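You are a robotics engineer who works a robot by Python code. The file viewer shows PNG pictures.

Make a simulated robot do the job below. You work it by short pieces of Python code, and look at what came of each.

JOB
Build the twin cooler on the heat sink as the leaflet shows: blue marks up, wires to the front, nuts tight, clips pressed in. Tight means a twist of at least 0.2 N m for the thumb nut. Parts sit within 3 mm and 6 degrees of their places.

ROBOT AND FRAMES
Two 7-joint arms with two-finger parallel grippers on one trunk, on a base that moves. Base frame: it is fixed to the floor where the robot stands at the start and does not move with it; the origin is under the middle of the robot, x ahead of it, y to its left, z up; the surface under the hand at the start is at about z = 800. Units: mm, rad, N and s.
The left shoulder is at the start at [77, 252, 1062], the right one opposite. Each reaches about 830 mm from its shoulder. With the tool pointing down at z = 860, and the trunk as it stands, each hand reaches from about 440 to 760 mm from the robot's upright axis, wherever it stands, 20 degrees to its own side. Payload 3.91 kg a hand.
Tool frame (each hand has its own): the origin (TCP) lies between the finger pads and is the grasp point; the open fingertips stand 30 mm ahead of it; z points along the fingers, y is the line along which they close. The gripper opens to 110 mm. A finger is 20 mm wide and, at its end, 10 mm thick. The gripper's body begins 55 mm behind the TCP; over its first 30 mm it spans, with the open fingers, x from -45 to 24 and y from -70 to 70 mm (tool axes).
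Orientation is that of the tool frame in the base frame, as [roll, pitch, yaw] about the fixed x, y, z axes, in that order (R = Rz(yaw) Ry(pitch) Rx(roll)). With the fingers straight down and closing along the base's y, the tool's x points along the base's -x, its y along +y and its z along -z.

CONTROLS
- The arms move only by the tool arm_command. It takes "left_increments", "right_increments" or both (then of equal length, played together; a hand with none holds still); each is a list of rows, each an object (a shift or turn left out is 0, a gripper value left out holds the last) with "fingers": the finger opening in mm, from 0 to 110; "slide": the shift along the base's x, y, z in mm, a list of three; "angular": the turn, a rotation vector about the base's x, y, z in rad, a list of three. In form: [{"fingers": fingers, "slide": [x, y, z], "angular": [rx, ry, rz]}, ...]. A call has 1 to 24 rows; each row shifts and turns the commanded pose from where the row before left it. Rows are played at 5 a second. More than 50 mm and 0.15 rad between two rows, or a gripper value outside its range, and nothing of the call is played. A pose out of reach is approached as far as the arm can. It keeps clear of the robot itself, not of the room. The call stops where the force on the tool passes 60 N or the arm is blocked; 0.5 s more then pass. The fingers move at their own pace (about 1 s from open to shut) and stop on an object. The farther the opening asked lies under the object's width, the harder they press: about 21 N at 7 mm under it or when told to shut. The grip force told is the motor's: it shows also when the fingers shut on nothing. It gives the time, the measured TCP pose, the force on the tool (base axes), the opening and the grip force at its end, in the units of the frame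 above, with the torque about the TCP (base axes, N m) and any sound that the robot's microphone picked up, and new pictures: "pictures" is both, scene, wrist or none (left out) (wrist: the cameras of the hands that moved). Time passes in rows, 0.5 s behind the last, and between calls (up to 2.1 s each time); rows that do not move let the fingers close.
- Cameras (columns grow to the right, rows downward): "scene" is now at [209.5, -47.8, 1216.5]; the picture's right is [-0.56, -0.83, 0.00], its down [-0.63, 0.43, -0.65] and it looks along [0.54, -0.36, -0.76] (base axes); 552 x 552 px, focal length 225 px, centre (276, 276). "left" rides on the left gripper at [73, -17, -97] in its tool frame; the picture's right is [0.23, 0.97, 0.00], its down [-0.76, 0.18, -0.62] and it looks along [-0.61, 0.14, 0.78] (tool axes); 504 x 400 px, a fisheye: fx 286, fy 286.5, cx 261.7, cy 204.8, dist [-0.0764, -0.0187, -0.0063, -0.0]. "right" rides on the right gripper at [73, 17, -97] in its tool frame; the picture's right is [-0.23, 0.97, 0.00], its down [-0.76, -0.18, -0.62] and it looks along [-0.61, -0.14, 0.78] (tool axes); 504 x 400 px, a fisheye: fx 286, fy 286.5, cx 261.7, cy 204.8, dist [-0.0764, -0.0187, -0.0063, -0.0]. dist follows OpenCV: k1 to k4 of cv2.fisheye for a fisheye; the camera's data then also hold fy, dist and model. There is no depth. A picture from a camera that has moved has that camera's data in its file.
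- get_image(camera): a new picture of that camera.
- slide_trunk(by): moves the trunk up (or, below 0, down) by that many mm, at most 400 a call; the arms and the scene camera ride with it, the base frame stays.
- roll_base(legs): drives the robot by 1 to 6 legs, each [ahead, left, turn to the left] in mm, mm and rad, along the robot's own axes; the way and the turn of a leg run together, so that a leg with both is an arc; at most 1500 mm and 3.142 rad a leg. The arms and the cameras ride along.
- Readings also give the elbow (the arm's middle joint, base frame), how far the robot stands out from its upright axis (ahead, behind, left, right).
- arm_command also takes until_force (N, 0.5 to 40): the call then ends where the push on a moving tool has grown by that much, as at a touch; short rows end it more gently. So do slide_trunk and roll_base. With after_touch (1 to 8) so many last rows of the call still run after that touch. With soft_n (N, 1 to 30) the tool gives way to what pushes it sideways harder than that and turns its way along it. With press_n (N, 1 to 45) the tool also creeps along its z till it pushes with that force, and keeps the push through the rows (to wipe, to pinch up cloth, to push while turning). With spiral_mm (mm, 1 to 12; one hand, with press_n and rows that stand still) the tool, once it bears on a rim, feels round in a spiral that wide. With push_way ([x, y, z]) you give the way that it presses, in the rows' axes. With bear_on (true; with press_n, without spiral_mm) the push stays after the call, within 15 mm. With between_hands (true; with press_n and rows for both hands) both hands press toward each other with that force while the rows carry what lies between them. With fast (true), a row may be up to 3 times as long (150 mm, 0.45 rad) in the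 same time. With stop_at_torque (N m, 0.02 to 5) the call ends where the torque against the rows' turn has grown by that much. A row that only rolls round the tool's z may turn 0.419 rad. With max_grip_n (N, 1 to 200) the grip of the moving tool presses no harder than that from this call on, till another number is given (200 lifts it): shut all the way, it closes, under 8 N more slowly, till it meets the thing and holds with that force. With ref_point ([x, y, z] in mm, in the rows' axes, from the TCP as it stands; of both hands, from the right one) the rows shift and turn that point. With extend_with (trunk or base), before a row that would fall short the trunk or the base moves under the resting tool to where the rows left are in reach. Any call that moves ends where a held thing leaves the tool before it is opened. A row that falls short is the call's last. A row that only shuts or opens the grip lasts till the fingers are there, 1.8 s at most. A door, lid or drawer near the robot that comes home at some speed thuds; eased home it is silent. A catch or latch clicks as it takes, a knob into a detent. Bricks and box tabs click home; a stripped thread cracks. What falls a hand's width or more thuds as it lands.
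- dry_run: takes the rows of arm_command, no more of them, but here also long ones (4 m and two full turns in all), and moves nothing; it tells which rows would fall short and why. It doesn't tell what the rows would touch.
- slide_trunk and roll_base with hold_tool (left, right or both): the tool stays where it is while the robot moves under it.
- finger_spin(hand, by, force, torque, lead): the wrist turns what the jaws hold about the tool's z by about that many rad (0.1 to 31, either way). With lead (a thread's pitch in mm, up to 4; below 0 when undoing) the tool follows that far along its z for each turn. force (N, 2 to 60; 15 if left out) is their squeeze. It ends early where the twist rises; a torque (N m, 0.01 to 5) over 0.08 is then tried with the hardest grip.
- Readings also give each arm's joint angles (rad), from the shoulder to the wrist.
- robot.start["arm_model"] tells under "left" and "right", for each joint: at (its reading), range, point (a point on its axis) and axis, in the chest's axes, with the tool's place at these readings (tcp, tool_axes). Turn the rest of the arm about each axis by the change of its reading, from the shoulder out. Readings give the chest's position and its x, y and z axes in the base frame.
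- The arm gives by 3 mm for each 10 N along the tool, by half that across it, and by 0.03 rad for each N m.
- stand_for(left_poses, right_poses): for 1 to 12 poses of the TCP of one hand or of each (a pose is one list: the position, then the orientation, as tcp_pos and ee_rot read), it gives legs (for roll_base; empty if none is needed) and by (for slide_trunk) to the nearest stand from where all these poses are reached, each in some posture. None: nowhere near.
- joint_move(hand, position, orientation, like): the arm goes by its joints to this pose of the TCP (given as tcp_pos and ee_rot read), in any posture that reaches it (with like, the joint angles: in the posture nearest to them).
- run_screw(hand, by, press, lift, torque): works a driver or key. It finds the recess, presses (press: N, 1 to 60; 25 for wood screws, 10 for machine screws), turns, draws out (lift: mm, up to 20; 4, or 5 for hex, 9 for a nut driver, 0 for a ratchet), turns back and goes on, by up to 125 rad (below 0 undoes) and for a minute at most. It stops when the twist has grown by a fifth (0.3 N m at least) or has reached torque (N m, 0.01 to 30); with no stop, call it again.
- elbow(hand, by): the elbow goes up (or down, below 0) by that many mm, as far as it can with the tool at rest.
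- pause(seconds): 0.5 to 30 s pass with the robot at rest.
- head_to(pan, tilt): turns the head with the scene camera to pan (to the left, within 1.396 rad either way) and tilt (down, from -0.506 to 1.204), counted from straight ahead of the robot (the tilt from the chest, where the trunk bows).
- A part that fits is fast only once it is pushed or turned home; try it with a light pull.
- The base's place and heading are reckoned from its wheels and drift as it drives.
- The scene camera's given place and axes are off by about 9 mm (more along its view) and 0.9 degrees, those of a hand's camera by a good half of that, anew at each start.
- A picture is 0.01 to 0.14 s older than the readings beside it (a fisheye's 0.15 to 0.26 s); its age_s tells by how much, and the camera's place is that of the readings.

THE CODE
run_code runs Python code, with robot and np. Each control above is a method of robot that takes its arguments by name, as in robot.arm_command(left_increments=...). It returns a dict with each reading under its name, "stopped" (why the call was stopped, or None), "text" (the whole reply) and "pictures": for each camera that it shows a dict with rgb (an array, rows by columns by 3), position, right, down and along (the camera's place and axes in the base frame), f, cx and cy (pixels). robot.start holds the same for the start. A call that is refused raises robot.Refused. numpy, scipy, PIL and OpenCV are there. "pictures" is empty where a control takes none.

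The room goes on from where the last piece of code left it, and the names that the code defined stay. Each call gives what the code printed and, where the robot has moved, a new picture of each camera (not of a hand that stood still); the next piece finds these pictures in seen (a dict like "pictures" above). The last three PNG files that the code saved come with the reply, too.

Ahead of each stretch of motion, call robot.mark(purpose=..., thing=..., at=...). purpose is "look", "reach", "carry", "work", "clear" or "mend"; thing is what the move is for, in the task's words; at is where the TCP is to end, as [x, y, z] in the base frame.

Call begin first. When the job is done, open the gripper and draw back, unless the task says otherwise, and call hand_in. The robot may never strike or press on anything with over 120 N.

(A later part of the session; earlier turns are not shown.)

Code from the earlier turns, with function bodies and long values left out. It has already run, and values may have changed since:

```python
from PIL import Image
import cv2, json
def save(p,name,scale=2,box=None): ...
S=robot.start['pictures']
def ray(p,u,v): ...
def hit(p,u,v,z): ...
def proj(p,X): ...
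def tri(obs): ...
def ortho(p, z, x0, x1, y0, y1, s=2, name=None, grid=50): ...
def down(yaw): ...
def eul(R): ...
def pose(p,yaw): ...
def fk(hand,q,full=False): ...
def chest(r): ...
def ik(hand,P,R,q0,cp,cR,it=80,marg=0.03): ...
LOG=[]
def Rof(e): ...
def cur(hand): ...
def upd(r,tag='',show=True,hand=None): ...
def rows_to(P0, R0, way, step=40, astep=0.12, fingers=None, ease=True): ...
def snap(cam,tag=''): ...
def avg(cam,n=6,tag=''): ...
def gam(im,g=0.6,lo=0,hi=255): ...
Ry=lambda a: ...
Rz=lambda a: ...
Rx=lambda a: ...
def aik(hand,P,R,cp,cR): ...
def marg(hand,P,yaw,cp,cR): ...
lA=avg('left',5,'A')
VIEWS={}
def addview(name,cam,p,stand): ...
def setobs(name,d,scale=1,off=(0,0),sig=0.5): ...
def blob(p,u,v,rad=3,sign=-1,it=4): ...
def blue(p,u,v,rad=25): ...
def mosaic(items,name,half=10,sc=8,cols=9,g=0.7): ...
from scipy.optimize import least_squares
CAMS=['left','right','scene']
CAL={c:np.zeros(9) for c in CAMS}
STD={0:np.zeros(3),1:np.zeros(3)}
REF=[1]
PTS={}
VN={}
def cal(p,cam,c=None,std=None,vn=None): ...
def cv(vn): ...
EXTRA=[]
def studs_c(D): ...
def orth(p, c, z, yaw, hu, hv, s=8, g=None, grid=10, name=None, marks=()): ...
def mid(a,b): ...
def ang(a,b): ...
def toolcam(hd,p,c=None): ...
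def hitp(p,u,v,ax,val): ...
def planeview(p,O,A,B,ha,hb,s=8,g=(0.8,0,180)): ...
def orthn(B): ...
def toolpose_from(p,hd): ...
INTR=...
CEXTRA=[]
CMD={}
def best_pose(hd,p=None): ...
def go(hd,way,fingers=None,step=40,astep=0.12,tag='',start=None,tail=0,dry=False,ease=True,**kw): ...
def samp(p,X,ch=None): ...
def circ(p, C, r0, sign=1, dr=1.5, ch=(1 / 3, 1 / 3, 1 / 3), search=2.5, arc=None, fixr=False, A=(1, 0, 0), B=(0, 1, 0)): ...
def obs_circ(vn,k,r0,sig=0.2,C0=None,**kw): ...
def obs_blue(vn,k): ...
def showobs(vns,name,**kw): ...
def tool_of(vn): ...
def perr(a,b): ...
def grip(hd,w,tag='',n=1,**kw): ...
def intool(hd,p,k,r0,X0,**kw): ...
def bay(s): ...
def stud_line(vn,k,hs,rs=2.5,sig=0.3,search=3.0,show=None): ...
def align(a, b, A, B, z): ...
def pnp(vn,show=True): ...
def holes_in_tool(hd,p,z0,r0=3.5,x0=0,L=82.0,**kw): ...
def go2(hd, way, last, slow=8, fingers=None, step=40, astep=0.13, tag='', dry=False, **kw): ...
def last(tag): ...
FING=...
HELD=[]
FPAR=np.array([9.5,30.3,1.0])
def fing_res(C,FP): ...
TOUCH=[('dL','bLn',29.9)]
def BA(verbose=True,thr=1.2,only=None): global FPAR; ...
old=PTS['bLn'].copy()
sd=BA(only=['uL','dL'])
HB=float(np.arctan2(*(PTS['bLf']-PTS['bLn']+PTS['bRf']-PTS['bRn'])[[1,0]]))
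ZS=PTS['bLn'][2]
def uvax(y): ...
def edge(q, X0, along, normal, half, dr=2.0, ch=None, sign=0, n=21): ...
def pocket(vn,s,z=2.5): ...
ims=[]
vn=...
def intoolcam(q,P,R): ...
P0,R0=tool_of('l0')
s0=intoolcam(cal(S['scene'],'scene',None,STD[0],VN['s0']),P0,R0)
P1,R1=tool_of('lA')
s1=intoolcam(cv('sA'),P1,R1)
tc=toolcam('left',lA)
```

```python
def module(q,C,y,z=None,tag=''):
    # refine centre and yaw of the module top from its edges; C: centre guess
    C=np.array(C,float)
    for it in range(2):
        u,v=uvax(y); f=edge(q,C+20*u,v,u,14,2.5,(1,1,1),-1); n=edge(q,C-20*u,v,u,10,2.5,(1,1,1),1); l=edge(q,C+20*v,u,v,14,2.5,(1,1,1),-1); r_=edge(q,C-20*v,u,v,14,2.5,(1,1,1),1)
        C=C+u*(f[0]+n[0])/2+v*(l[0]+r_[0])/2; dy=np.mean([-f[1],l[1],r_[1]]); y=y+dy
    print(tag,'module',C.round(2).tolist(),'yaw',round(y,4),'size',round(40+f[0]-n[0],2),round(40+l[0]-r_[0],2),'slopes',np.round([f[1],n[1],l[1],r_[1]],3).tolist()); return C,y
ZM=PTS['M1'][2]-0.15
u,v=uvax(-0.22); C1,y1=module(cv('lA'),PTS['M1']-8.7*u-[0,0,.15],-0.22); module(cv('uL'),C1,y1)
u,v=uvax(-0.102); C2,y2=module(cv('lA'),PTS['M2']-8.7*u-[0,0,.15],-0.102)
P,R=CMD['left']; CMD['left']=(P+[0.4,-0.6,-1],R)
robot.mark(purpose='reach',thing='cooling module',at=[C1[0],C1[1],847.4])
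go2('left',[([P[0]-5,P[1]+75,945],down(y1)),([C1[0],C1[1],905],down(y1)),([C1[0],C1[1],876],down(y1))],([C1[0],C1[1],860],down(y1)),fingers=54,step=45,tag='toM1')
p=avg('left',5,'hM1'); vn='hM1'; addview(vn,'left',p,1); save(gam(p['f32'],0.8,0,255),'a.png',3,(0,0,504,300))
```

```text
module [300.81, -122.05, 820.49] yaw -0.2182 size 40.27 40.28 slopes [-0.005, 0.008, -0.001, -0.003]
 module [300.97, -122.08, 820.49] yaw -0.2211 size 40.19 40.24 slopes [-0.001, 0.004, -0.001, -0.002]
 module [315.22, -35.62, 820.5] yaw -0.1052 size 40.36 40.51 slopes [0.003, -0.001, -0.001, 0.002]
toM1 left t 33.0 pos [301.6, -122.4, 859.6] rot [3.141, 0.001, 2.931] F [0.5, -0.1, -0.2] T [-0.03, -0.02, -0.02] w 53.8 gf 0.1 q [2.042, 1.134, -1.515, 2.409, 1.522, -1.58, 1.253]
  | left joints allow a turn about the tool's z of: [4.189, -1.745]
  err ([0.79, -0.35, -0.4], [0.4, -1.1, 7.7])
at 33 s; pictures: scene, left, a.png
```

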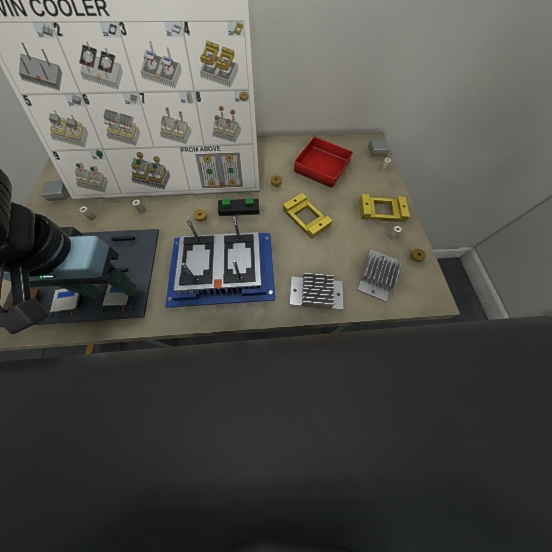

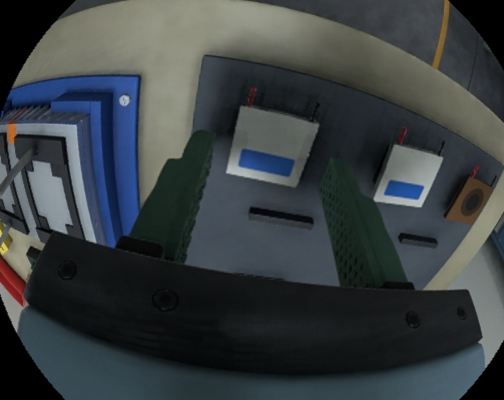

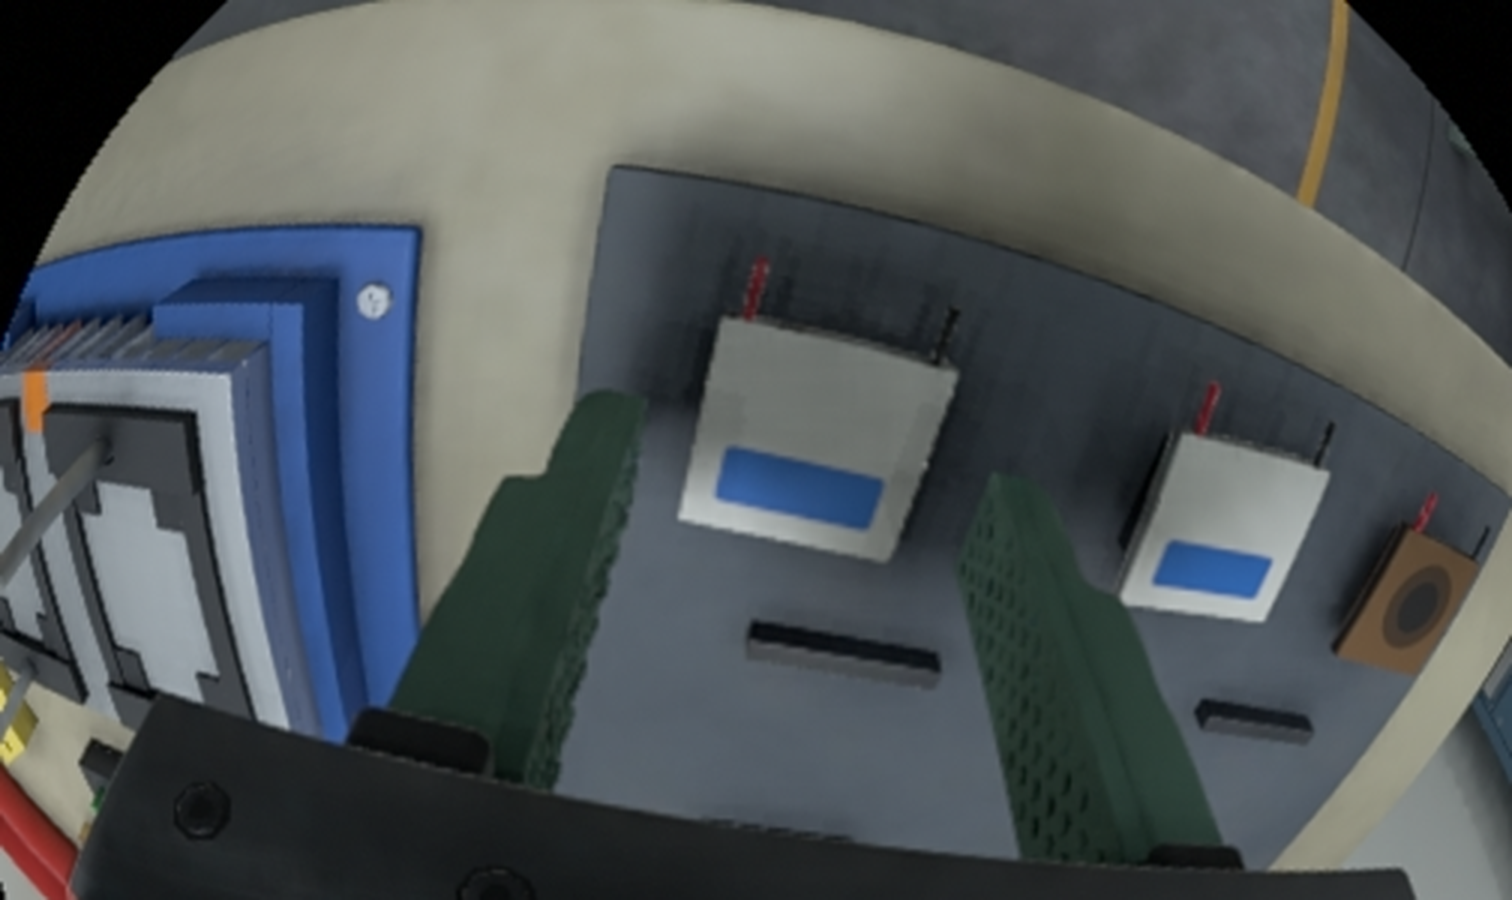

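```python
def loc(vn,fit=True):
    P,R=tool_of(vn); hd=VIEWS[vn]['cam']; print('true',P.round(2).tolist(),'true-cmd',perr((P,R),CMD[hd]) if CMD.get(hd) else None); return P,R
obs_blue(vn,'M1'); obs_blue(vn,'M2'); obs_circ(vn,'wLn',3.5,sign=-1,sig=.2); setobs(vn,dict(cLn=(229,374)),3,sig=.6)
pnp(vn); obs_circ(vn,'M3',7,sig=.4,search=3); stud_line(vn,'Ln',[14,22,30],2.8)
sd=BA(only=[vn]); P,R=loc(vn)
C1,y1=module(cv(vn),[C1[0],C1[1],PTS['M1'][2]-.15],y1); print('in tool',(R.T@(C1-P)).round(2).tolist())
CMD['left']=(P,R)
robot.mark(purpose='reach',thing='cooling module',at=[C1[0],C1[1],C1[2]+27])
go('left',[([C1[0],C1[1],C1[2]+27.0],down(y1))],step=6,ease=False,tag='downM1')
p=avg('left',5,'dM1'); vn='dM1'; addview(vn,'left',p,1)
obs_blue(vn,'M1'); obs_blue(vn,'M2'); obs_circ(vn,'wLn',3.5,sign=-1,sig=.2); obs_circ(vn,'M3',7,sig=.4,search=3); pnp(vn); P,R=loc(vn)
C_,y_=module(cv(vn),C1,y1); print('in tool',(R.T@(C_-P)).round(2).tolist())
```

```text
hM1 M1 d [-1.02, -0.5] yaw -0.211 size [11.  27.9]
hM1 M2 d [-1.13, -1.34] yaw -0.1014 size [10.8 27.6]
hM1 wLn d [-0.56, 0.9, 0.0] r 3.36 e 0.06
pnp hM1 [0.01, 0.45, 1.75] [-1.2, 0.0, 0.2] res [('M1', [0.3, -0.0]), ('M2', [-0.1, -0.0]), ('wLn', [-0.2, 0.1]), ('cLn', [0.1, -0.5])]
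hM1 M3 d [-1.44, -0.86, 0.0] r 7.99 e 0.08
hM1 Ln [(-0.08, 5.84), (-0.28, 5.32), (0.04, 5.55)]
cost 242.6 dof 529 FP [9.65, 29.96, 1.13]
left [-2.44, 0.43, 10.13] mrad [0.7, -5.0, -1.4, 0.1] [0.5, 0.1] sd [0.16, 0.36, 0.41] in tool [65.67, -18.25, -89.04]
right [2.04, -1.41, -5.14] mrad [10.7, -0.9, 9.4, -0.8] [0.0, 0.1] sd [0.37, 0.51, 0.63] in tool [76.43, 20.37, -99.84]
hM1 rms 0.11 vn [0.02, 0.4, 1.32] [-0.0, -0.4, -0.7] [] lines [-0.0, -0.4, 0.2]
true [301.43, -122.55, 862.25] true-cmd ([0.63, -0.49, 2.25], [-1.7, -1.9, 6.3])
 module [300.68, -121.96, 820.44] yaw -0.222 size 39.99 39.9 slopes [0.005, -0.003, -0.0, 0.007]
in tool [0.95, 0.47, 41.81]
downM1 left t 34.1 pos [300.4, -121.4, 846.5] rot [-3.141, 0.002, 2.915] F [-0.3, 0.8, -0.1] T [0.01, -0.03, 0.02] w 53.8 gf 0.3 q [2.007, 1.14, -1.534, 2.407, 1.477, -1.557, 1.232]
  | left joints allow a turn about the tool's z of: [4.189, -1.745]
  err [-0.28, 0.56, -0.94] [-1.0, -1.8, -4.5]
dM1 M1 d [0.45, 1.04] yaw -0.2174 size [11.2 28.3]
dM1 M2 d [1.32, 1.04] yaw -0.1114 size [11.1 28.1]
dM1 wLn d [-0.16, 1.34, 0.0] r 3.39 e 0.07
dM1 M3 d [1.85, 0.9, 0.0] r 8.13 e 0.08
pnp dM1 [-0.44, -1.34, 0.0] [-1.5, 0.2, 6.6] res [('M1', [-0.1, 0.1]), ('M2', [0.1, -0.2]), ('wLn', [0.0, 0.1]), ('M3', [0.3, -0.1])]
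true [300.67, -122.36, 845.16] true-cmd ([-0.02, -0.4, -2.28], [-2.2, -0.8, -0.5])
 module [300.69, -121.87, 820.44] yaw -0.2228 size 40.04 39.83 slopes [0.007, 0.01, 0.002, 0.003]
in tool [0.12, 0.53, 24.72]
at 34 s; pictures: scene, left
```

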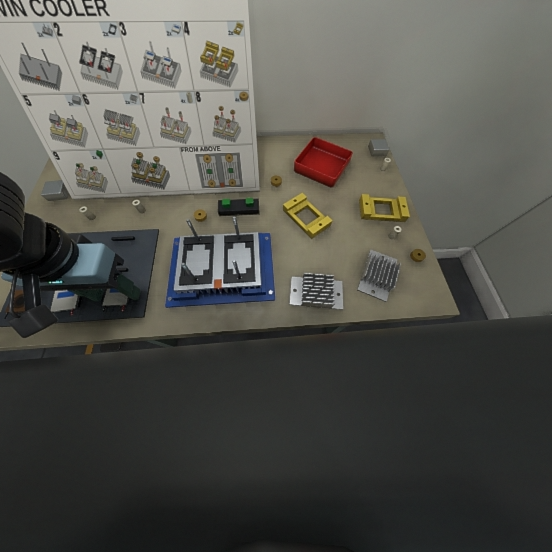

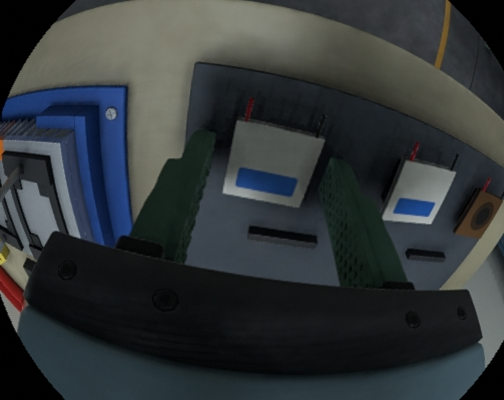

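```python
Pc,Rc=CMD['left']; CMD['left']=(P,R)
go('left',[([P[0],P[1]+0.2,C1[2]+27.0],R)],step=6,ease=False,tag='adjM1')
p=avg('left',5,'aM1'); vn='aM1'; addview(vn,'left',p,1)
obs_blue(vn,'M1'); obs_blue(vn,'M2'); obs_circ(vn,'wLn',3.5,sign=-1,sig=.2); obs_circ(vn,'M3',8,sig=.4,search=3); pnp(vn); P,R=loc(vn)
C_,y_=module(cv(vn),C1,y1); print('in tool',(R.T@(C_-P)).round(2).tolist())
```

```text
adjM1 left t 34.6 pos [299.9, -121.9, 846.7] rot [-3.141, 0.002, 2.915] F [-0.5, 0.0, 0.0] T [0.0, 0.02, -0.01] w 53.8 gf 0.1 q [2.012, 1.14, -1.529, 2.409, 1.484, -1.562, 1.23]
  | left joints allow a turn about the tool's z of: [4.189, -1.745]
  err [-0.77, 0.26, -0.74] [1.2, -1.0, -4.0]
aM1 M1 d [2.01, -0.48] yaw -0.2086 size [11.5 28.8]
aM1 M2 d [2.32, 0.96] yaw -0.1021 size [11.4 28.5]
aM1 wLn d [1.44, -1.78, 0.0] r 3.45 e 0.06
aM1 M3 d [2.31, 1.67, 0.0] r 8.23 e 0.08
pnp aM1 [-0.76, 0.44, -1.86] [0.5, 0.3, -0.0] res [('M1', [-0.0, 0.1]), ('M2', [-0.0, -0.1]), ('wLn', [0.1, -0.1]), ('M3', [0.2, 0.0])]
true [300.95, -121.49, 846.26] true-cmd ([0.28, 0.67, -1.18], [0.1, -0.8, -7.3])
 module [300.66, -121.94, 820.44] yaw -0.2205 size 40.01 39.91 slopes [0.001, 0.015, -0.001, 0.001]
in tool [0.24, -0.47, 25.82]
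at 35 s; pictures: scene
```

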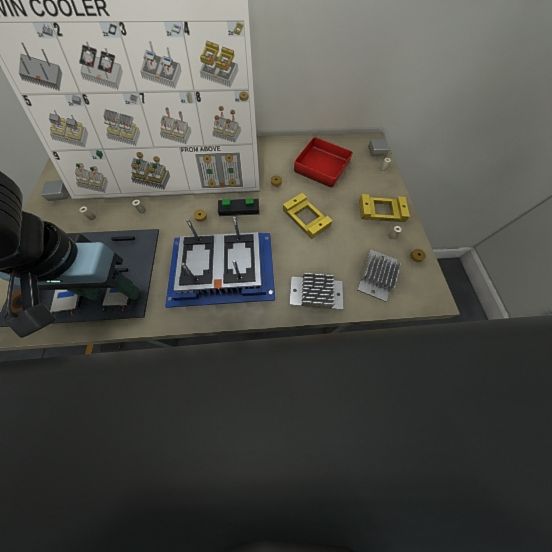

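```python
r=upd(robot.arm_command(left_increments=[{'slide':[0,0,1.1]},{},{'fingers':30}]),'gripM1',hand='left')
CMD['left']=(P+[0,0,1.1],R)
p=avg('left',5,'gM1'); save(gam(p['f32'],0.8,0,255),'a.png',6,(170,70,370,250))
def module_in_tool(p,z0=27,x0=0):
    tc=toolcam('left',p); Rd=down(0)
    q=intoolcam(tc,np.zeros(3),Rd.T)   # tool frame turned to look like the world
    z=z0; C=np.array([-x0,0.3,-z]); y=0
    for it in range(2):
        u,v=uvax(y); f=edge(q,C+20*u,v,u,14,2.5,(1,1,1),-1); n=edge(q,C-20*u,v,u,10,2.5,(1,1,1),1)
        l=edge(q,C+20*v-14*u,u,v,3,2,(1,1,1),-1); r_=edge(q,C-20*v-14*u,u,v,3,2,(1,1,1),1); l2=edge(q,C+20*v+15*u,u,v,3,2,(1,1,1),-1); r2=edge(q,C-20*v+15*u,u,v,3,2,(1,1,1),1)
        sz=(40+f[0]-n[0],40+(l[0]+l2[0]-r_[0]-r2[0])/2)
        C=C+u*(f[0]+n[0])/2+v*(l[0]+r_[0]+l2[0]+r2[0])/4; y+=np.mean([-f[1],(l2[0]-l[0])/29,(r2[0]-r_[0])/29])
        C=q['position']+(C-q['position'])*39.96/np.mean(sz)
    print('module in tool',(Rd.T@C).round(2).tolist(),'yaw',round(y,4),'size',np.round(sz,2).tolist(),[round(float(e[0]),2) for e in (f,n,l,l2,r_,r2)]); return Rd.T@C,y
mt,my=module_in_tool(p)
```

```text
gripM1 left t 35.5 pos [302.2, -120.9, 849.2] rot [-3.141, 0.002, 2.915] F [-0.4, -0.2, -0.3] T [0.03, 0.0, 0.0] w 39.2 gf 19.1 q [2.014, 1.14, -1.527, 2.409, 1.487, -1.564, 1.23]
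  | left joints allow a turn about the tool's z of: [4.189, -1.745]
module in tool [0.03, -0.14, 28.22] yaw -0.0005 size [40.01, 39.89] [-0.01, -0.02, -0.02, -0.09, -0.03, 0.13]
at 36 s; pictures: scene, left, a.png
```

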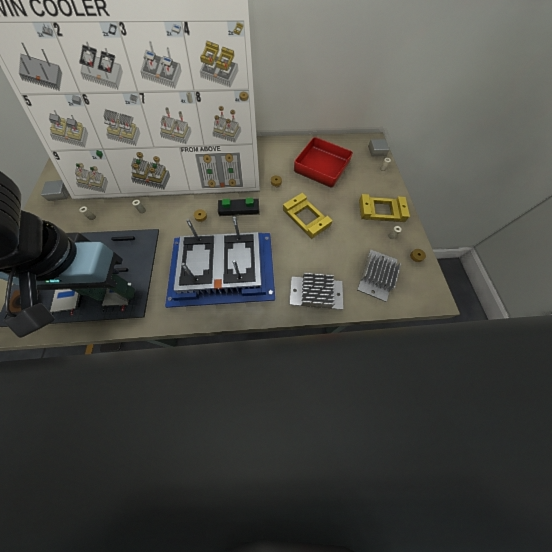

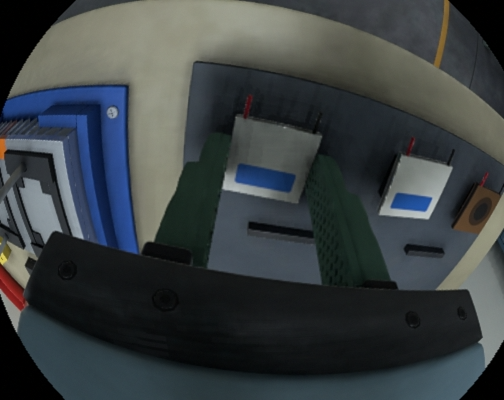

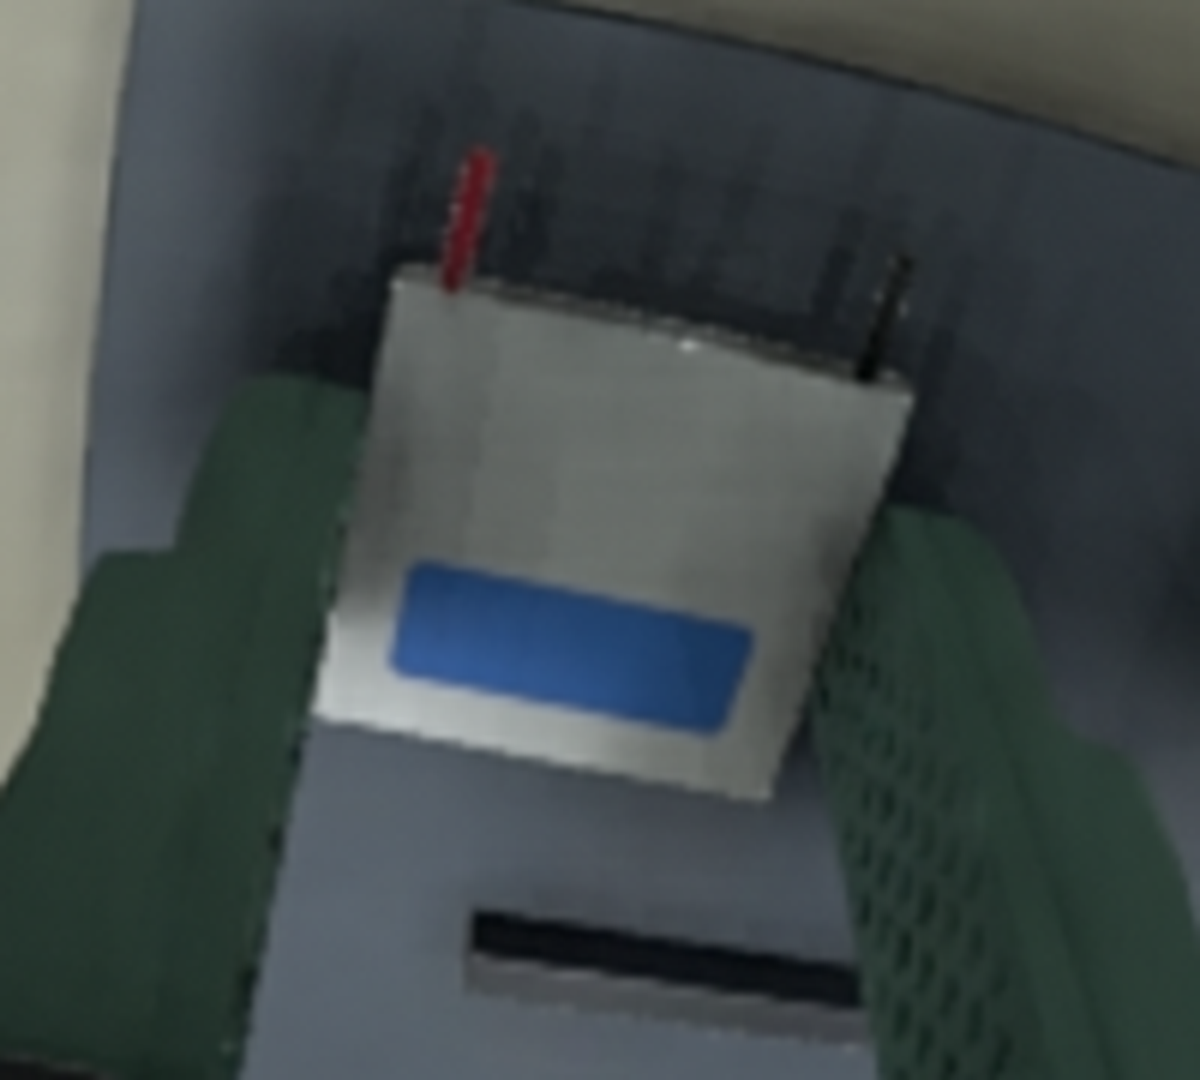

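```python
vn='gM1'; addview(vn,'left',p,1)
obs_blue(vn,'M2'); obs_circ(vn,'wLn',3.5,sign=-1,sig=.2); obs_circ(vn,'M3',8,sig=.4,search=3); pnp(vn); P,R=loc(vn)
obs_blue(vn,'M1'); pnp(vn); P,R=loc(vn)
for tg in ['hM1','dM1','aM1','gM1']:
    L_=[l for l in LOG if l['tag']==tg][-1]; r_=L_['r']; cp_,cR_=chest(r_); Pf,Rf=fk('left',r_['left_joint angles'])
    print(tg,'chest',r_['chest position'],np.round(cR_[:,0],4).tolist(),'fk(chest)',Pf.round(1),'fk',(cp_+cR_@Pf).round(1),'read',r_['left_tcp_pos'],'cam',toolpose_from(L_['p'],'left')[0],'pnp',tool_of(tg)[0]); module_in_tool(L_['p'],{'hM1':41.8,'dM1':24.7,'aM1':25.8,'gM1':28}[tg])
```

```text
gM1 M2 d [2.19, 0.85] yaw -0.1045 size [11.3 28.5]
gM1 wLn d [1.05, -1.04, 0.0] r 3.44 e 0.11
gM1 M3 d [2.44, 1.91, 0.0] r 8.25 e 0.11
pnp gM1 [-0.74, 0.23, -1.4] [-0.7, 0.5, 1.6] res [('M2', [0.0, -0.1]), ('wLn', [-0.0, 0.1]), ('M3', [-0.0, -0.1])]
true [300.77, -121.58, 848.69] true-cmd ([-0.18, -0.09, 1.33], [1.8, -1.0, 0.6])
gM1 M1 d [0.11, 0.09] yaw -0.2181 size [11.1 27.9]
pnp gM1 [-0.78, 0.09, -1.45] [-0.3, 0.4, 1.8] res [('M2', [0.1, -0.0]), ('wLn', [0.0, 0.1]), ('M3', [-0.0, -0.0]), ('M1', [-0.1, -0.1])]
true [300.73, -121.66, 848.66] true-cmd ([-0.22, -0.17, 1.29], [2.3, -1.1, 0.8])
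hM1 chest [-45.1, -316.3, 1073.2] [0.8302, -0.1601, -0.534] fk(chest) [370.  255.9 -17.9] fk [ 301.1 -122.5  860.5] read [301.6, -122.4, 859.6] cam [ 301.4 -122.9  860.9] pnp [ 301.4 -122.5  862.3]
module in tool [0.92, 0.51, 41.89] yaw -0.0125 size [39.93, 39.91] [-0.03, 0.03, 0.01, -0.02, -0.03, 0.19]
dM1 chest [-45.2, -316.3, 1073.2] [0.8303, -0.16, -0.5339] fk(chest) [377.1 257.7 -31. ] fk [ 300.5 -120.4  845.7] read [300.4, -121.4, 846.5] cam [ 301.1 -121.3  845.2] pnp [ 300.7 -122.4  845.2]
module in tool [0.16, 0.5, 24.67] yaw -0.0036 size [39.99, 39.94] [0.0, 0.02, -0.03, -0.02, 0.02, 0.04]
aM1 chest [-45.2, -316.3, 1073.2] [0.8303, -0.1601, -0.5339] fk(chest) [375.6 257.6 -28.7] fk [ 300.4 -120.6  848.4] read [299.9, -121.9, 846.7] cam [ 301.7 -122.   848.1] pnp [ 300.9 -121.5  846.3]
module in tool [0.24, -0.47, 25.83] yaw 0.0076 size [39.98, 39.96] [-0.0, 0.02, -0.02, -0.02, 0.0, 0.04]
gM1 chest [-45.2, -316.3, 1073.2] [0.8302, -0.1601, -0.5339] fk(chest) [375.2 257.7 -27.7] fk [ 300.5 -120.6  849.5] read [302.2, -120.9, 849.2] cam [ 301.5 -121.8  850.1] pnp [ 300.7 -121.7  848.7]
module in tool [0.03, -0.14, 28.21] yaw -0.0003 size [40.02, 39.9] [0.01, -0.01, -0.03, -0.07, -0.05, 0.14]
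at 36 s; pictures: none, as the robot has not moved
```

```python
CMD['left']=(P-[0,0,1],R)
robot.mark(purpose='carry',thing='cooling module',at=[305,-345,869])
go('left',[(P+[0,0,14],R)],step=8,ease=False,tag='liftM1')
p=avg('left',5,'lM1'); mt,my=module_in_tool(p,28.2)
r=upd(robot.pause(seconds=1.0),'wait',hand='left'); p=avg('left',5,'lM1b'); mt,my=module_in_tool(p,28.2)
save(gam(p['f32'],0.8,0,255),'a.png',6,(170,70,370,250))
```

```text
liftM1 left t 36.3 pos [301.6, -122.1, 863.5] rot [-3.141, 0.002, 2.915] F [-0.1, 0.4, 0.9] T [0.05, 0.01, 0.0] w 39.2 gf 19.2 q [2.096, 1.143, -1.543, 2.414, 1.55, -1.576, 1.232]
  | left joints allow a turn about the tool's z of: [4.189, -1.745]
  err [0.87, -0.44, 0.84] [-1.3, 0.9, 2.4]
module in tool [1.92, -0.46, 26.25] yaw 0.0029 size [41.55, 39.81] [0.02, -1.53, -0.04, -0.15, -0.03, 0.22]
wait left t 37.3 pos [301.6, -122.1, 863.2] rot [-3.141, 0.002, 2.915] F [0.1, 0.9, -0.2] T [0.02, 0.0, -0.01] w 39.2 gf 18.9 q [2.094, 1.143, -1.543, 2.414, 1.55, -1.576, 1.232]
module in tool [1.98, -0.45, 26.14] yaw 0.0024 size [41.54, 39.81] [-0.01, -1.55, -0.07, -0.12, -0.04, 0.24]
at 37 s; pictures: scene, left, a.png
```

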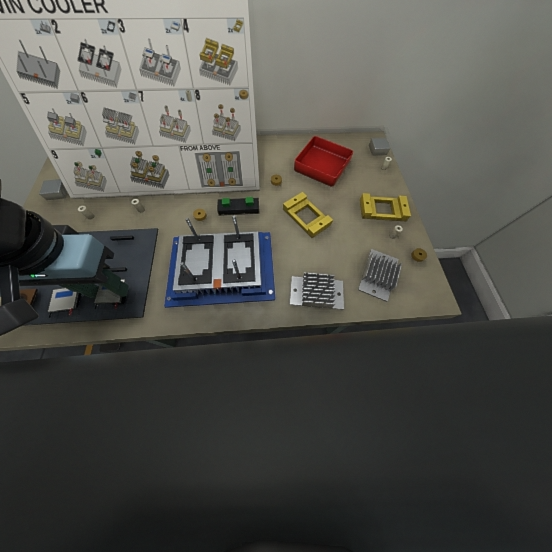

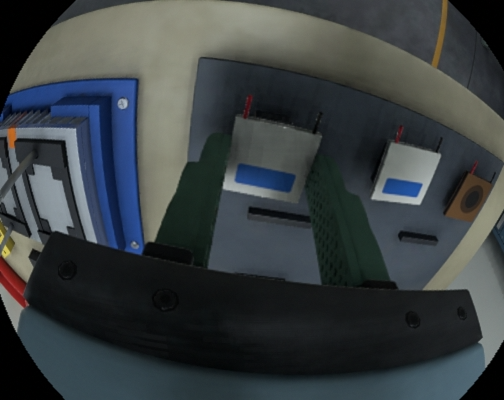

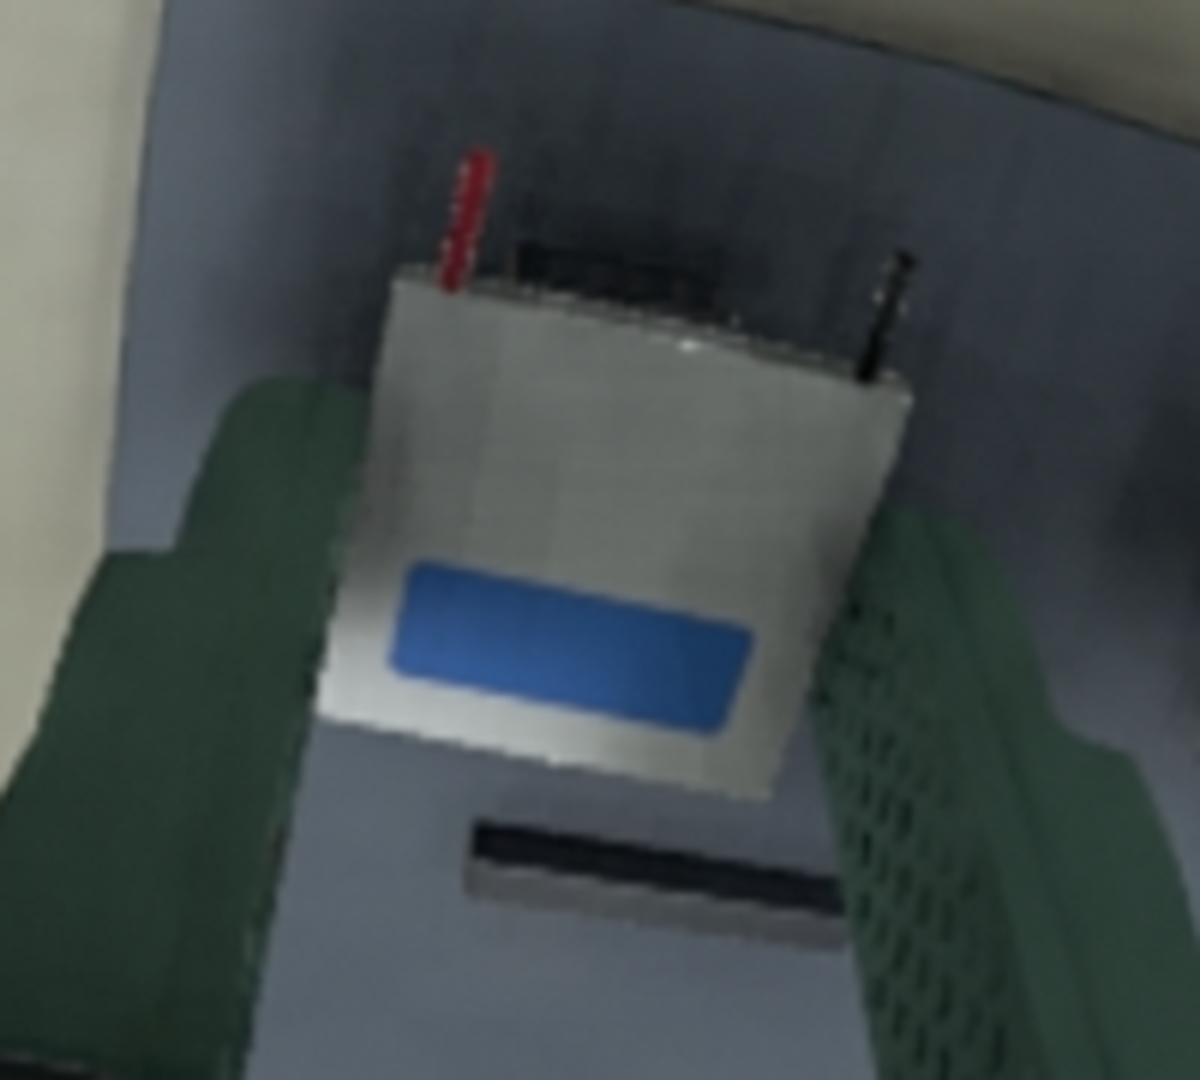

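```python
mt=np.array([0.03,-0.14,28.2]); u,v=uvax(HB)
PK={'R':bay('R')-1.05*u-0.05*v,'L':bay('L')+0.25*u-0.67*v}
Rt=down(HB); Pt=PK['R']-Rt@mt; Pt[2]=876
P,R=CMD['left']
robot.mark(purpose='carry',thing='cooling module',at=[Pt[0],Pt[1],869])
go2('left',[([P[0],P[1]-15,915],Rt),([P[0],P[1]-70,950],Rt),([Pt[0],Pt[1]+35,950],Rt),([Pt[0],Pt[1],935],Rt),([Pt[0],Pt[1],890],Rt)],(Pt,Rt),slow=7,step=35,tag='overPR')
p=avg('left',5,'oPR'); vn='oPR'; addview(vn,'left',p,1); save(gam(p['f32'],0.8,0,255),'a.png',3,(0,0,504,300))
obs_circ(vn,'Y1n',3.5);obs_circ(vn,'H1l',3.5); obs_circ(vn,'wRn',3.5,sign=-1,sig=.2); pnp(vn)
stud_line(vn,'Rf',[12,20,28],2.8); stud_line(vn,'Ln',[15,25,35,45],2.8); obs_circ(vn,'tRn',2,sign=1,sig=1,dr=.6,search=1); pnp(vn); P,R=loc(vn)
print('pocket in tool',(R.T@(PK['R']+[0,0,2.5]-P)).round(2).tolist())
showobs([vn],'b.png',half=14,sc=8,cols=4,g=1)
```

```text
overPR left t 40.2 pos [307.0, -344.0, 876.3] rot [-3.141, -0.008, 2.942] F [0.1, 0.0, -1.4] T [-0.01, -0.02, 0.01] w 39.2 gf 18.8 q [2.154, 0.379, -1.576, 2.002, 1.593, -1.566, 1.613]
  | left joints allow a turn about the tool's z of: [4.538, -1.396]
  err ([2.13, 1.3, 0.3], [1.0, 8.0, 2.5])
oPR Y1n d [-3.03, 5.83, 0.0] r 3.21 e 0.06
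oPR H1l d [0.3, 2.99, 0.0] r 3.47 e 0.05
oPR wRn d [0.21, 1.87, 0.0] r 3.32 e 0.04
pnp oPR [-0.17, -0.84, 3.92] [-1.0, -0.3, 0.3] res [('Y1n', [-0.0, 0.1]), ('H1l', [-0.0, 0.1]), ('wRn', [0.0, -0.1])]
oPR Rf [(0.59, 5.2), (-0.07, 5.68), (0.16, 5.3)]
oPR Ln [(0.24, 5.92), (0.29, 5.98), (0.13, 5.77), (0.44, 5.63)]
oPR tRn d [1.35, 0.89, 0.0] r 2.1 e 0.15
pnp oPR [-0.53, -0.78, 3.36] [-2.2, -1.7, 1.9] res [('Y1n', [-0.2, 0.1]), ('H1l', [-0.1, 0.0]), ('wRn', [0.1, 0.0]), ('tRn', [-2.7, -3.1])]
true [306.27, -345.39, 880.26] true-cmd ([1.4, -0.08, 4.26], [-1.4, 5.1, 1.0])
pocket in tool [1.23, -0.24, 41.47]
at 40 s; pictures: scene, left, a.png, b.png
```

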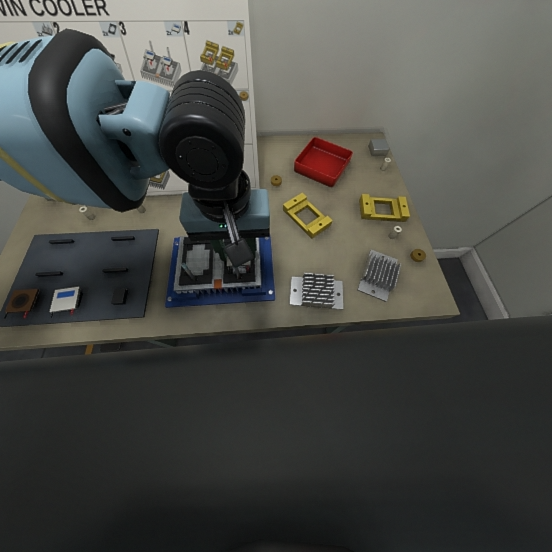

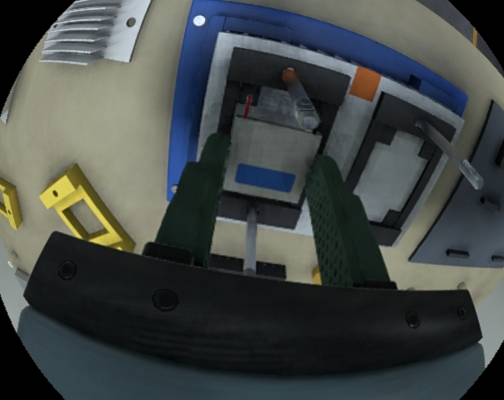

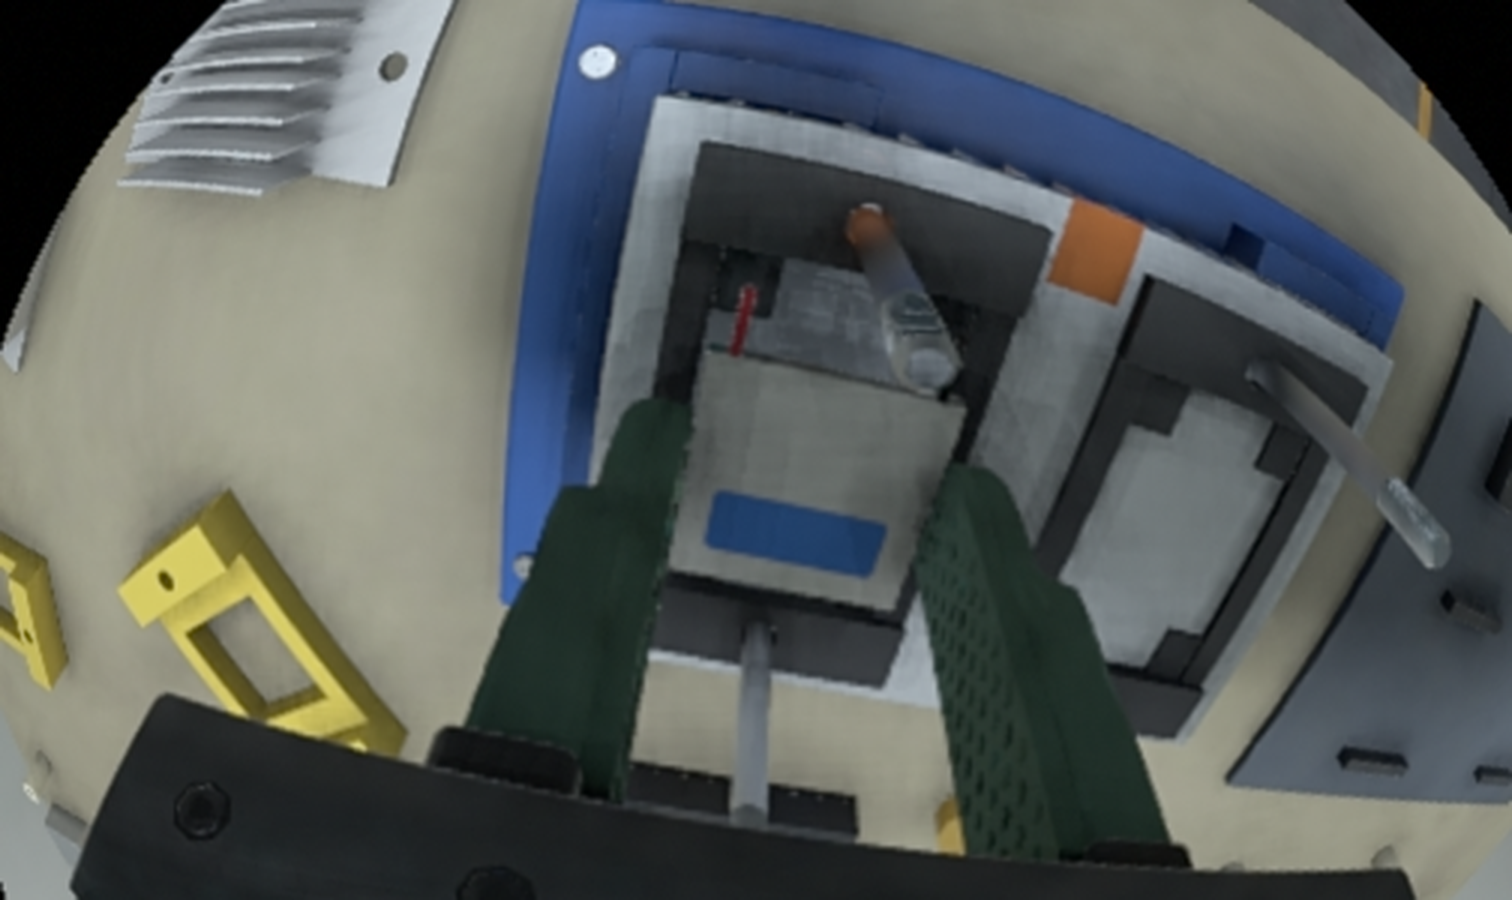

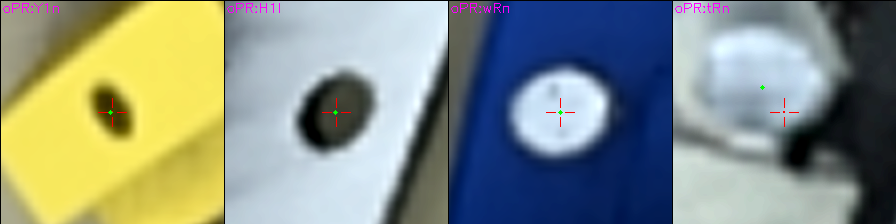

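```python
def orange(vn,show=True):
    q=cv(vn); u,v=uvax(HB); c=(bay('L')+bay('R'))/2-47*u; ch=(1,0,-1)
    for it in range(2):
        l=edge(q,c+8*v,u,v,5,2.5,ch,-1); r_=edge(q,c-8*v,u,v,5,2.5,ch,1); f=edge(q,c+8*u,v,u,5,2.5,ch,-1)
        A=c+(8+f[0]+f[1]*8)*u+(8+l[0]+l[1]*8)*v; B=c+(8+f[0]-f[1]*8)*u+(-8+r_[0]+r_[1]*8)*v; c=(A+B)/2-8*u
    for k,X in [('Ol',A),('Or',B)]:
        uv=proj(q,X); VIEWS[vn]['obs'][k]=[float(uv[0]),float(uv[1]),0.3]
    if show: print(vn,'orange',A.round(2).tolist(),B.round(2).tolist())
def sinkcorner(vn,k,show=True,sig=.3):
    q=cv(vn); u,v=uvax(HB); sv=1 if k[1]=='L' else -1; su=1 if k[2]=='f' else -1; X=PTS[k].copy()
    for it in range(2):
        a_=edge(q,X-sv*6*v,v,u,4,1.5,(1,1,0),-su); b_=edge(q,X-su*6*u,u,v,4,1.5,(1,1,0),-sv); X=X+a_[0]*u+b_[0]*v
    uv=proj(q,X); VIEWS[vn]['obs'][k]=[float(uv[0]),float(uv[1]),sig]
    if show: print(vn,k,(X-PTS[k]).round(2).tolist())
for v_ in ['uR','oL','dL','uL','oR','dR','oPR']:
    if v_=='oPR': setobs('oPR',dict(tRn=(929,368)),3,sig=.7); pnp('oPR')
    orange(v_); sinkcorner(v_,'cRn'); sinkcorner(v_,'cLn')
sd=BA(only=['oPR','uL','dL'])
def frame_fit(vn,s,which,C=None):
    # offsets (u,v) of the black frame from silhouette edges against the bright plate
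    q=cv(vn); u,v=uvax(HB); c=(bay(s) if C is None else C).copy(); c[2]=PTS['bLn'][2]; o={}
    E={'near':(-49,0,-u,4.5,20),'far':(49,0,u,4.5,20),'nearL':(-41,28,v,4.5,5),'nearR':(-41,-28,-v,4.5,5),'farL':(41,28,v,4.5,5),'farR':(41,-28,-v,4.5,5),
       'pnl':(-20.7,16,u,2.5,3),'pnr':(-20.7,-16,u,2.5,3),'pfl':(20.7,16,-u,2.5,3),'pfr':(20.7,-16,-u,2.5,3),'pL':(0,20.7,-v,2.5,14),'pR':(0,-20.7,v,2.5,14),'farr':(49,-16,u,4.5,8),'farl':(49,16,u,4.5,8)}
    for k in which:
        a_,b_,n,hh,half=E[k]; X=c+a_*u+b_*v; vis=n@(q['position']-X)>0; X=X+[0,0,0 if vis else hh]
        isu=abs(n@u)>.5; x=edge(q,X,v if isu else u,n,half,2.2,(1,1,1),1); o[k]=(round(float(x[0]*(n@(u if isu else v))),2),round(float(x[1]),3))
    print(vn,s,o)
frame_fit('uR','R',['near','farr','farl','nearL','nearR','farL','farR','pnl','pnr','pfl','pfr','pL','pR'])
frame_fit('oPR','R',['near','farr','farl','nearL','nearR','farL','pnr'])
frame_fit('uL','L',['near','farr','farl','nearL','nearR','farL','farR','pnl','pnr','pfl','pfr','pL','pR'])
P,R=loc('oPR'); print('pocket in tool',(R.T@(PK['R']+[0,0,2.5]-P)).round(2).tolist())
def blue_in_tool(p,X0):
    tc=toolcam('left',p); VIEWS['_']=dict(cam='left',p=p,stand=1,obs={}); g=np.arange(-22,22,.2); X,Y=np.meshgrid(g,g); b=samp(tc,np.stack([X0[0]+X,X0[1]+Y,np.full_like(X,X0[2])],-1),(-1,0,1)); del VIEWS['_']
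    pk=np.median(b[np.hypot(X,Y)<2]); bg=np.median(b[(np.abs(X)>7)&(np.abs(X)<9)&(np.abs(Y)<12)]); W=np.clip(((b-bg)/(pk-bg)-0.3)/0.4,0,1); n,lab=cv2.connectedComponents((W>0).astype(np.uint8)); W=W*(lab==lab[110,110])
    m=np.array([(W*X).sum(),(W*Y).sum()])/W.sum(); ev,_=np.linalg.eigh(np.cov(np.array([X.ravel(),Y.ravel()]),aweights=W.ravel())); print('blue',(m+X0[:2]).round(2).tolist(),np.sqrt(12*ev).round(2).tolist())
for tg in ['gM1','lM1b','oPR']: blue_in_tool(last(tg),np.array([-8.7,0,28.2]))
```

```text
uR orange [275.36, -293.43, 836.29] [272.62, -306.83, 836.29]
uR cRn [-0.07, -0.18, 0.0]
uR cLn [-0.17, 0.52, 0.0]
oL orange [275.36, -293.6, 836.29] [272.71, -307.09, 836.29]
oL cRn [0.05, -0.14, 0.0]
oL cLn [0.07, 0.22, 0.0]
dL orange [275.53, -293.72, 836.29] [272.87, -307.26, 836.29]
dL cRn [0.29, 0.13, 0.0]
dL cLn [0.26, 0.05, 0.0]
uL orange [275.54, -293.69, 836.29] [272.81, -307.01, 836.29]
uL cRn [0.3, -0.13, 0.0]
uL cLn [0.14, 0.19, 0.0]
oR orange [275.63, -293.39, 836.29] [272.88, -306.83, 836.29]
oR cRn [0.21, 0.0, 0.0]
oR cLn [0.3, 0.39, 0.0]
dR orange [273.06, -292.78, 836.29] [270.24, -306.22, 836.29]
dR cRn [-0.04, 0.16, 0.0]
dR cLn [0.03, 0.49, 0.0]
pnp oPR [-0.37, -0.75, 3.89] [-1.3, -0.7, 1.5] res [('Y1n', [-0.1, -0.1]), ('H1l', [-0.1, 0.1]), ('wRn', [-0.0, 0.1]), ('tRn', [-0.1, -0.0])]
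oPR orange [275.46, -293.64, 836.29] [272.78, -307.2, 836.29]
oPR cRn [0.23, -0.23, 0.0]
oPR cLn [-0.19, -0.16, 0.0]
cost 411.7 dof 596 FP [9.65, 29.96, 1.14]
left [-2.47, 0.4, 10.11] mrad [0.6, -4.6, -1.2, -0.0] [0.6, 0.0] sd [0.15, 0.35, 0.4] in tool [65.7, -18.3, -89.04]
right [2.0, -1.38, -5.15] mrad [11.0, -0.6, 9.6, -0.7] [0.0, 0.0] sd [0.37, 0.51, 0.62] in tool [76.42, 20.33, -99.87]
dL rms 0.23 vn [0.47, -0.57, -1.28] [0.8, 0.7, -0.1] [] lines [0.0, 0.1, 0.2, 0.1, 0.1, -0.1]
uL rms 0.16 vn [-1.29, 0.77, -1.95] [-1.4, 0.4, -0.7] [] lines [0.1, 0.1, -0.1]
oPR rms 0.21 vn [-0.33, -0.6, 4.02] [-0.5, -1.1, 0.8] [] lines [0.6, -0.5, -0.0, -0.1, 0.0, -0.3, 0.4]
uR R {'near': (-0.51, 0.003), 'farr': (-0.17, 0.014), 'farl': (-0.26, -0.004), 'nearL': (0.18, -0.013), 'nearR': (0.01, 0.008), 'farL': (0.29, 0.005), 'farR': (0.21, 0.02), 'pnl': (-1.02, 0.009), 'pnr': (-0.96, 0.014), 'pfl': (-0.16, -0.024), 'pfr': (-0.28, 0.127), 'pL': (0.44, -0.007), 'pR': (-0.12, 0.004)}
oPR R {'near': (-0.34, 0.005), 'farr': (0.27, 0.005), 'farl': (0.18, -0.001), 'nearL': (0.21, 0.014), 'nearR': (-0.05, -0.007), 'farL': (0.32, 0.021), 'pnr': (-0.96, -0.028)}
uL L {'near': (0.85, 0.001), 'farr': (1.14, 0.008), 'farl': (1.13, 0.002), 'nearL': (-0.44, -0.008), 'nearR': (-0.53, 0.002), 'farL': (-0.46, -0.033), 'farR': (-0.53, -0.011), 'pnl': (0.27, -0.017), 'pnr': (0.39, 0.014), 'pfl': (1.17, -0.021), 'pfr': (1.11, -0.037), 'pL': (-0.19, -0.002), 'pR': (-0.8, 0.001)}
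true [306.42, -345.13, 880.88] true-cmd ([1.56, 0.17, 4.88], [0.3, 5.7, -0.2])
pocket in tool [1.28, -0.59, 42.1]
blue [-8.88, -0.63] [11.01, 27.88]
blue [-8.88, -0.65] [10.98, 27.91]
blue [-8.74, -0.44] [11.05, 28.15]
at 40 s; pictures: none, as the robot has not moved
```

```python
for k in ['Ol','Or']: VIEWS['dR']['obs'].pop(k)
sd=BA(verbose=False)
u,v=uvax(HB); PK={'R':bay('R')-0.5*u+0.15*v,'L':bay('L')+0.8*u-0.5*v}
P,R=tool_of('oPR'); CMD['left']=(P,R); Rt=down(HB); Pt=PK['R']-Rt@mt; print(Pt,P)
robot.mark(purpose='carry',thing='cooling module',at=[Pt[0],Pt[1],869])
r=go('left',[([Pt[0],Pt[1],877],Rt),([Pt[0],Pt[1],866.5],Rt)],step=2.5,ease=False,tag='lowerM1',until_force=3)
def locate_sink(vn,feats,lines=(),show=True):
    for k in feats:
        if k in('Y1n','Y1f','H1l','H1r','Y2l','Y2r','H2n','H2f'): obs_circ(vn,k,3.5,search=4,sig=.25)
        elif k[0]=='w': obs_circ(vn,k,3.5,sign=-1,search=4,sig=.25)
        elif k[0]=='M': obs_blue(vn,k)
        elif k[0]=='V': obs_circ(vn,k,7.5,sign=-1,search=5,sig=.35)
        elif k[0]=='N': obs_circ(vn,k,2.9,search=4,sig=.35)
    if VIEWS[vn]['obs']: pnp(vn,False)
    for k in feats:
        if k=='O': orange(vn,show)
        elif k[0]=='c': sinkcorner(vn,k,show)
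    pnp(vn,False)
    for k,hs in lines: stud_line(vn,k,hs,2.8,search=1.5)
    pnp(vn); return loc(vn)
p=avg('left',5,'dPR'); vn='dPR'; addview(vn,'left',p,1); save(gam(p['f32'],0.8,0,255),'a.png',5,(170,30,400,260))
P,R=locate_sink(vn,['Y1n','H1l','wRn','O','cRn','cLn'],[('Ln',[15,25,35,45])])
print('pocket floor in tool',(R.T@(PK['R']-P)).round(2).tolist()); blue_in_tool(p,np.array([-8.7,0,28.2]))
```

```text
[ 305.5 -345.1  864.5] [ 306.4 -345.1  880.8]
lowerM1 left t 41.8 pos [304.0, -343.3, 868.3] rot [-3.141, 0.004, 2.942] F [-0.7, -0.6, -0.7] T [0.0, -0.01, -0.01] w 39.2 gf 19.0 q [2.142, 0.379, -1.585, 2.012, 1.569, -1.557, 1.623]
STOPPED stopped in row 6 (left hand): the force on the tool changed by as much as was asked; the commanded pose now lies on the row's line, as far along as the tool got
  | left joints allow a turn about the tool's z of: [4.538, -1.396]
  | stopped in row 6 (left hand): the force on the tool changed by as much as was asked; the commanded pose now lies on the row's line, as far along as the tool got
  err [-1.48, 1.82, 1.8] [-1.4, -3.8, 2.5]
dPR Y1n d [0.44, -0.69, 0.0] r 3.52 e 0.12
dPR H1l d [-0.38, 0.02, 0.0] r 3.56 e 0.05
dPR wRn d [-0.42, 0.36, 0.0] r 3.44 e 0.04
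dPR orange [275.78, -293.37, 836.33] [273.09, -306.83, 836.33]
dPR cRn [0.13, -0.19, 0.0]
dPR cLn [-0.02, 0.38, 0.0]
dPR Ln [(-0.07, 5.94), (-0.03, 5.95), (-0.09, 5.7), (-0.04, 5.98)]
pnp dPR [0.35, -0.38, -1.02] [-0.7, -0.0, -0.2] res [('Y1n', [0.0, -0.0]), ('H1l', [-0.0, 0.0]), ('wRn', [-0.2, 0.2]), ('Ol', [0.2, -0.1]), ('Or', [0.0, -0.1]), ('cRn', [0.2, -0.2]), ('cLn', [-0.2, 0.1])]
true [304.59, -344.76, 869.15] true-cmd None
pocket floor in tool [-0.82, -0.25, 32.82]
blue [-9.5, -0.29] [11.06, 28.27]
at 42 s; pictures: scene, left, a.png
```

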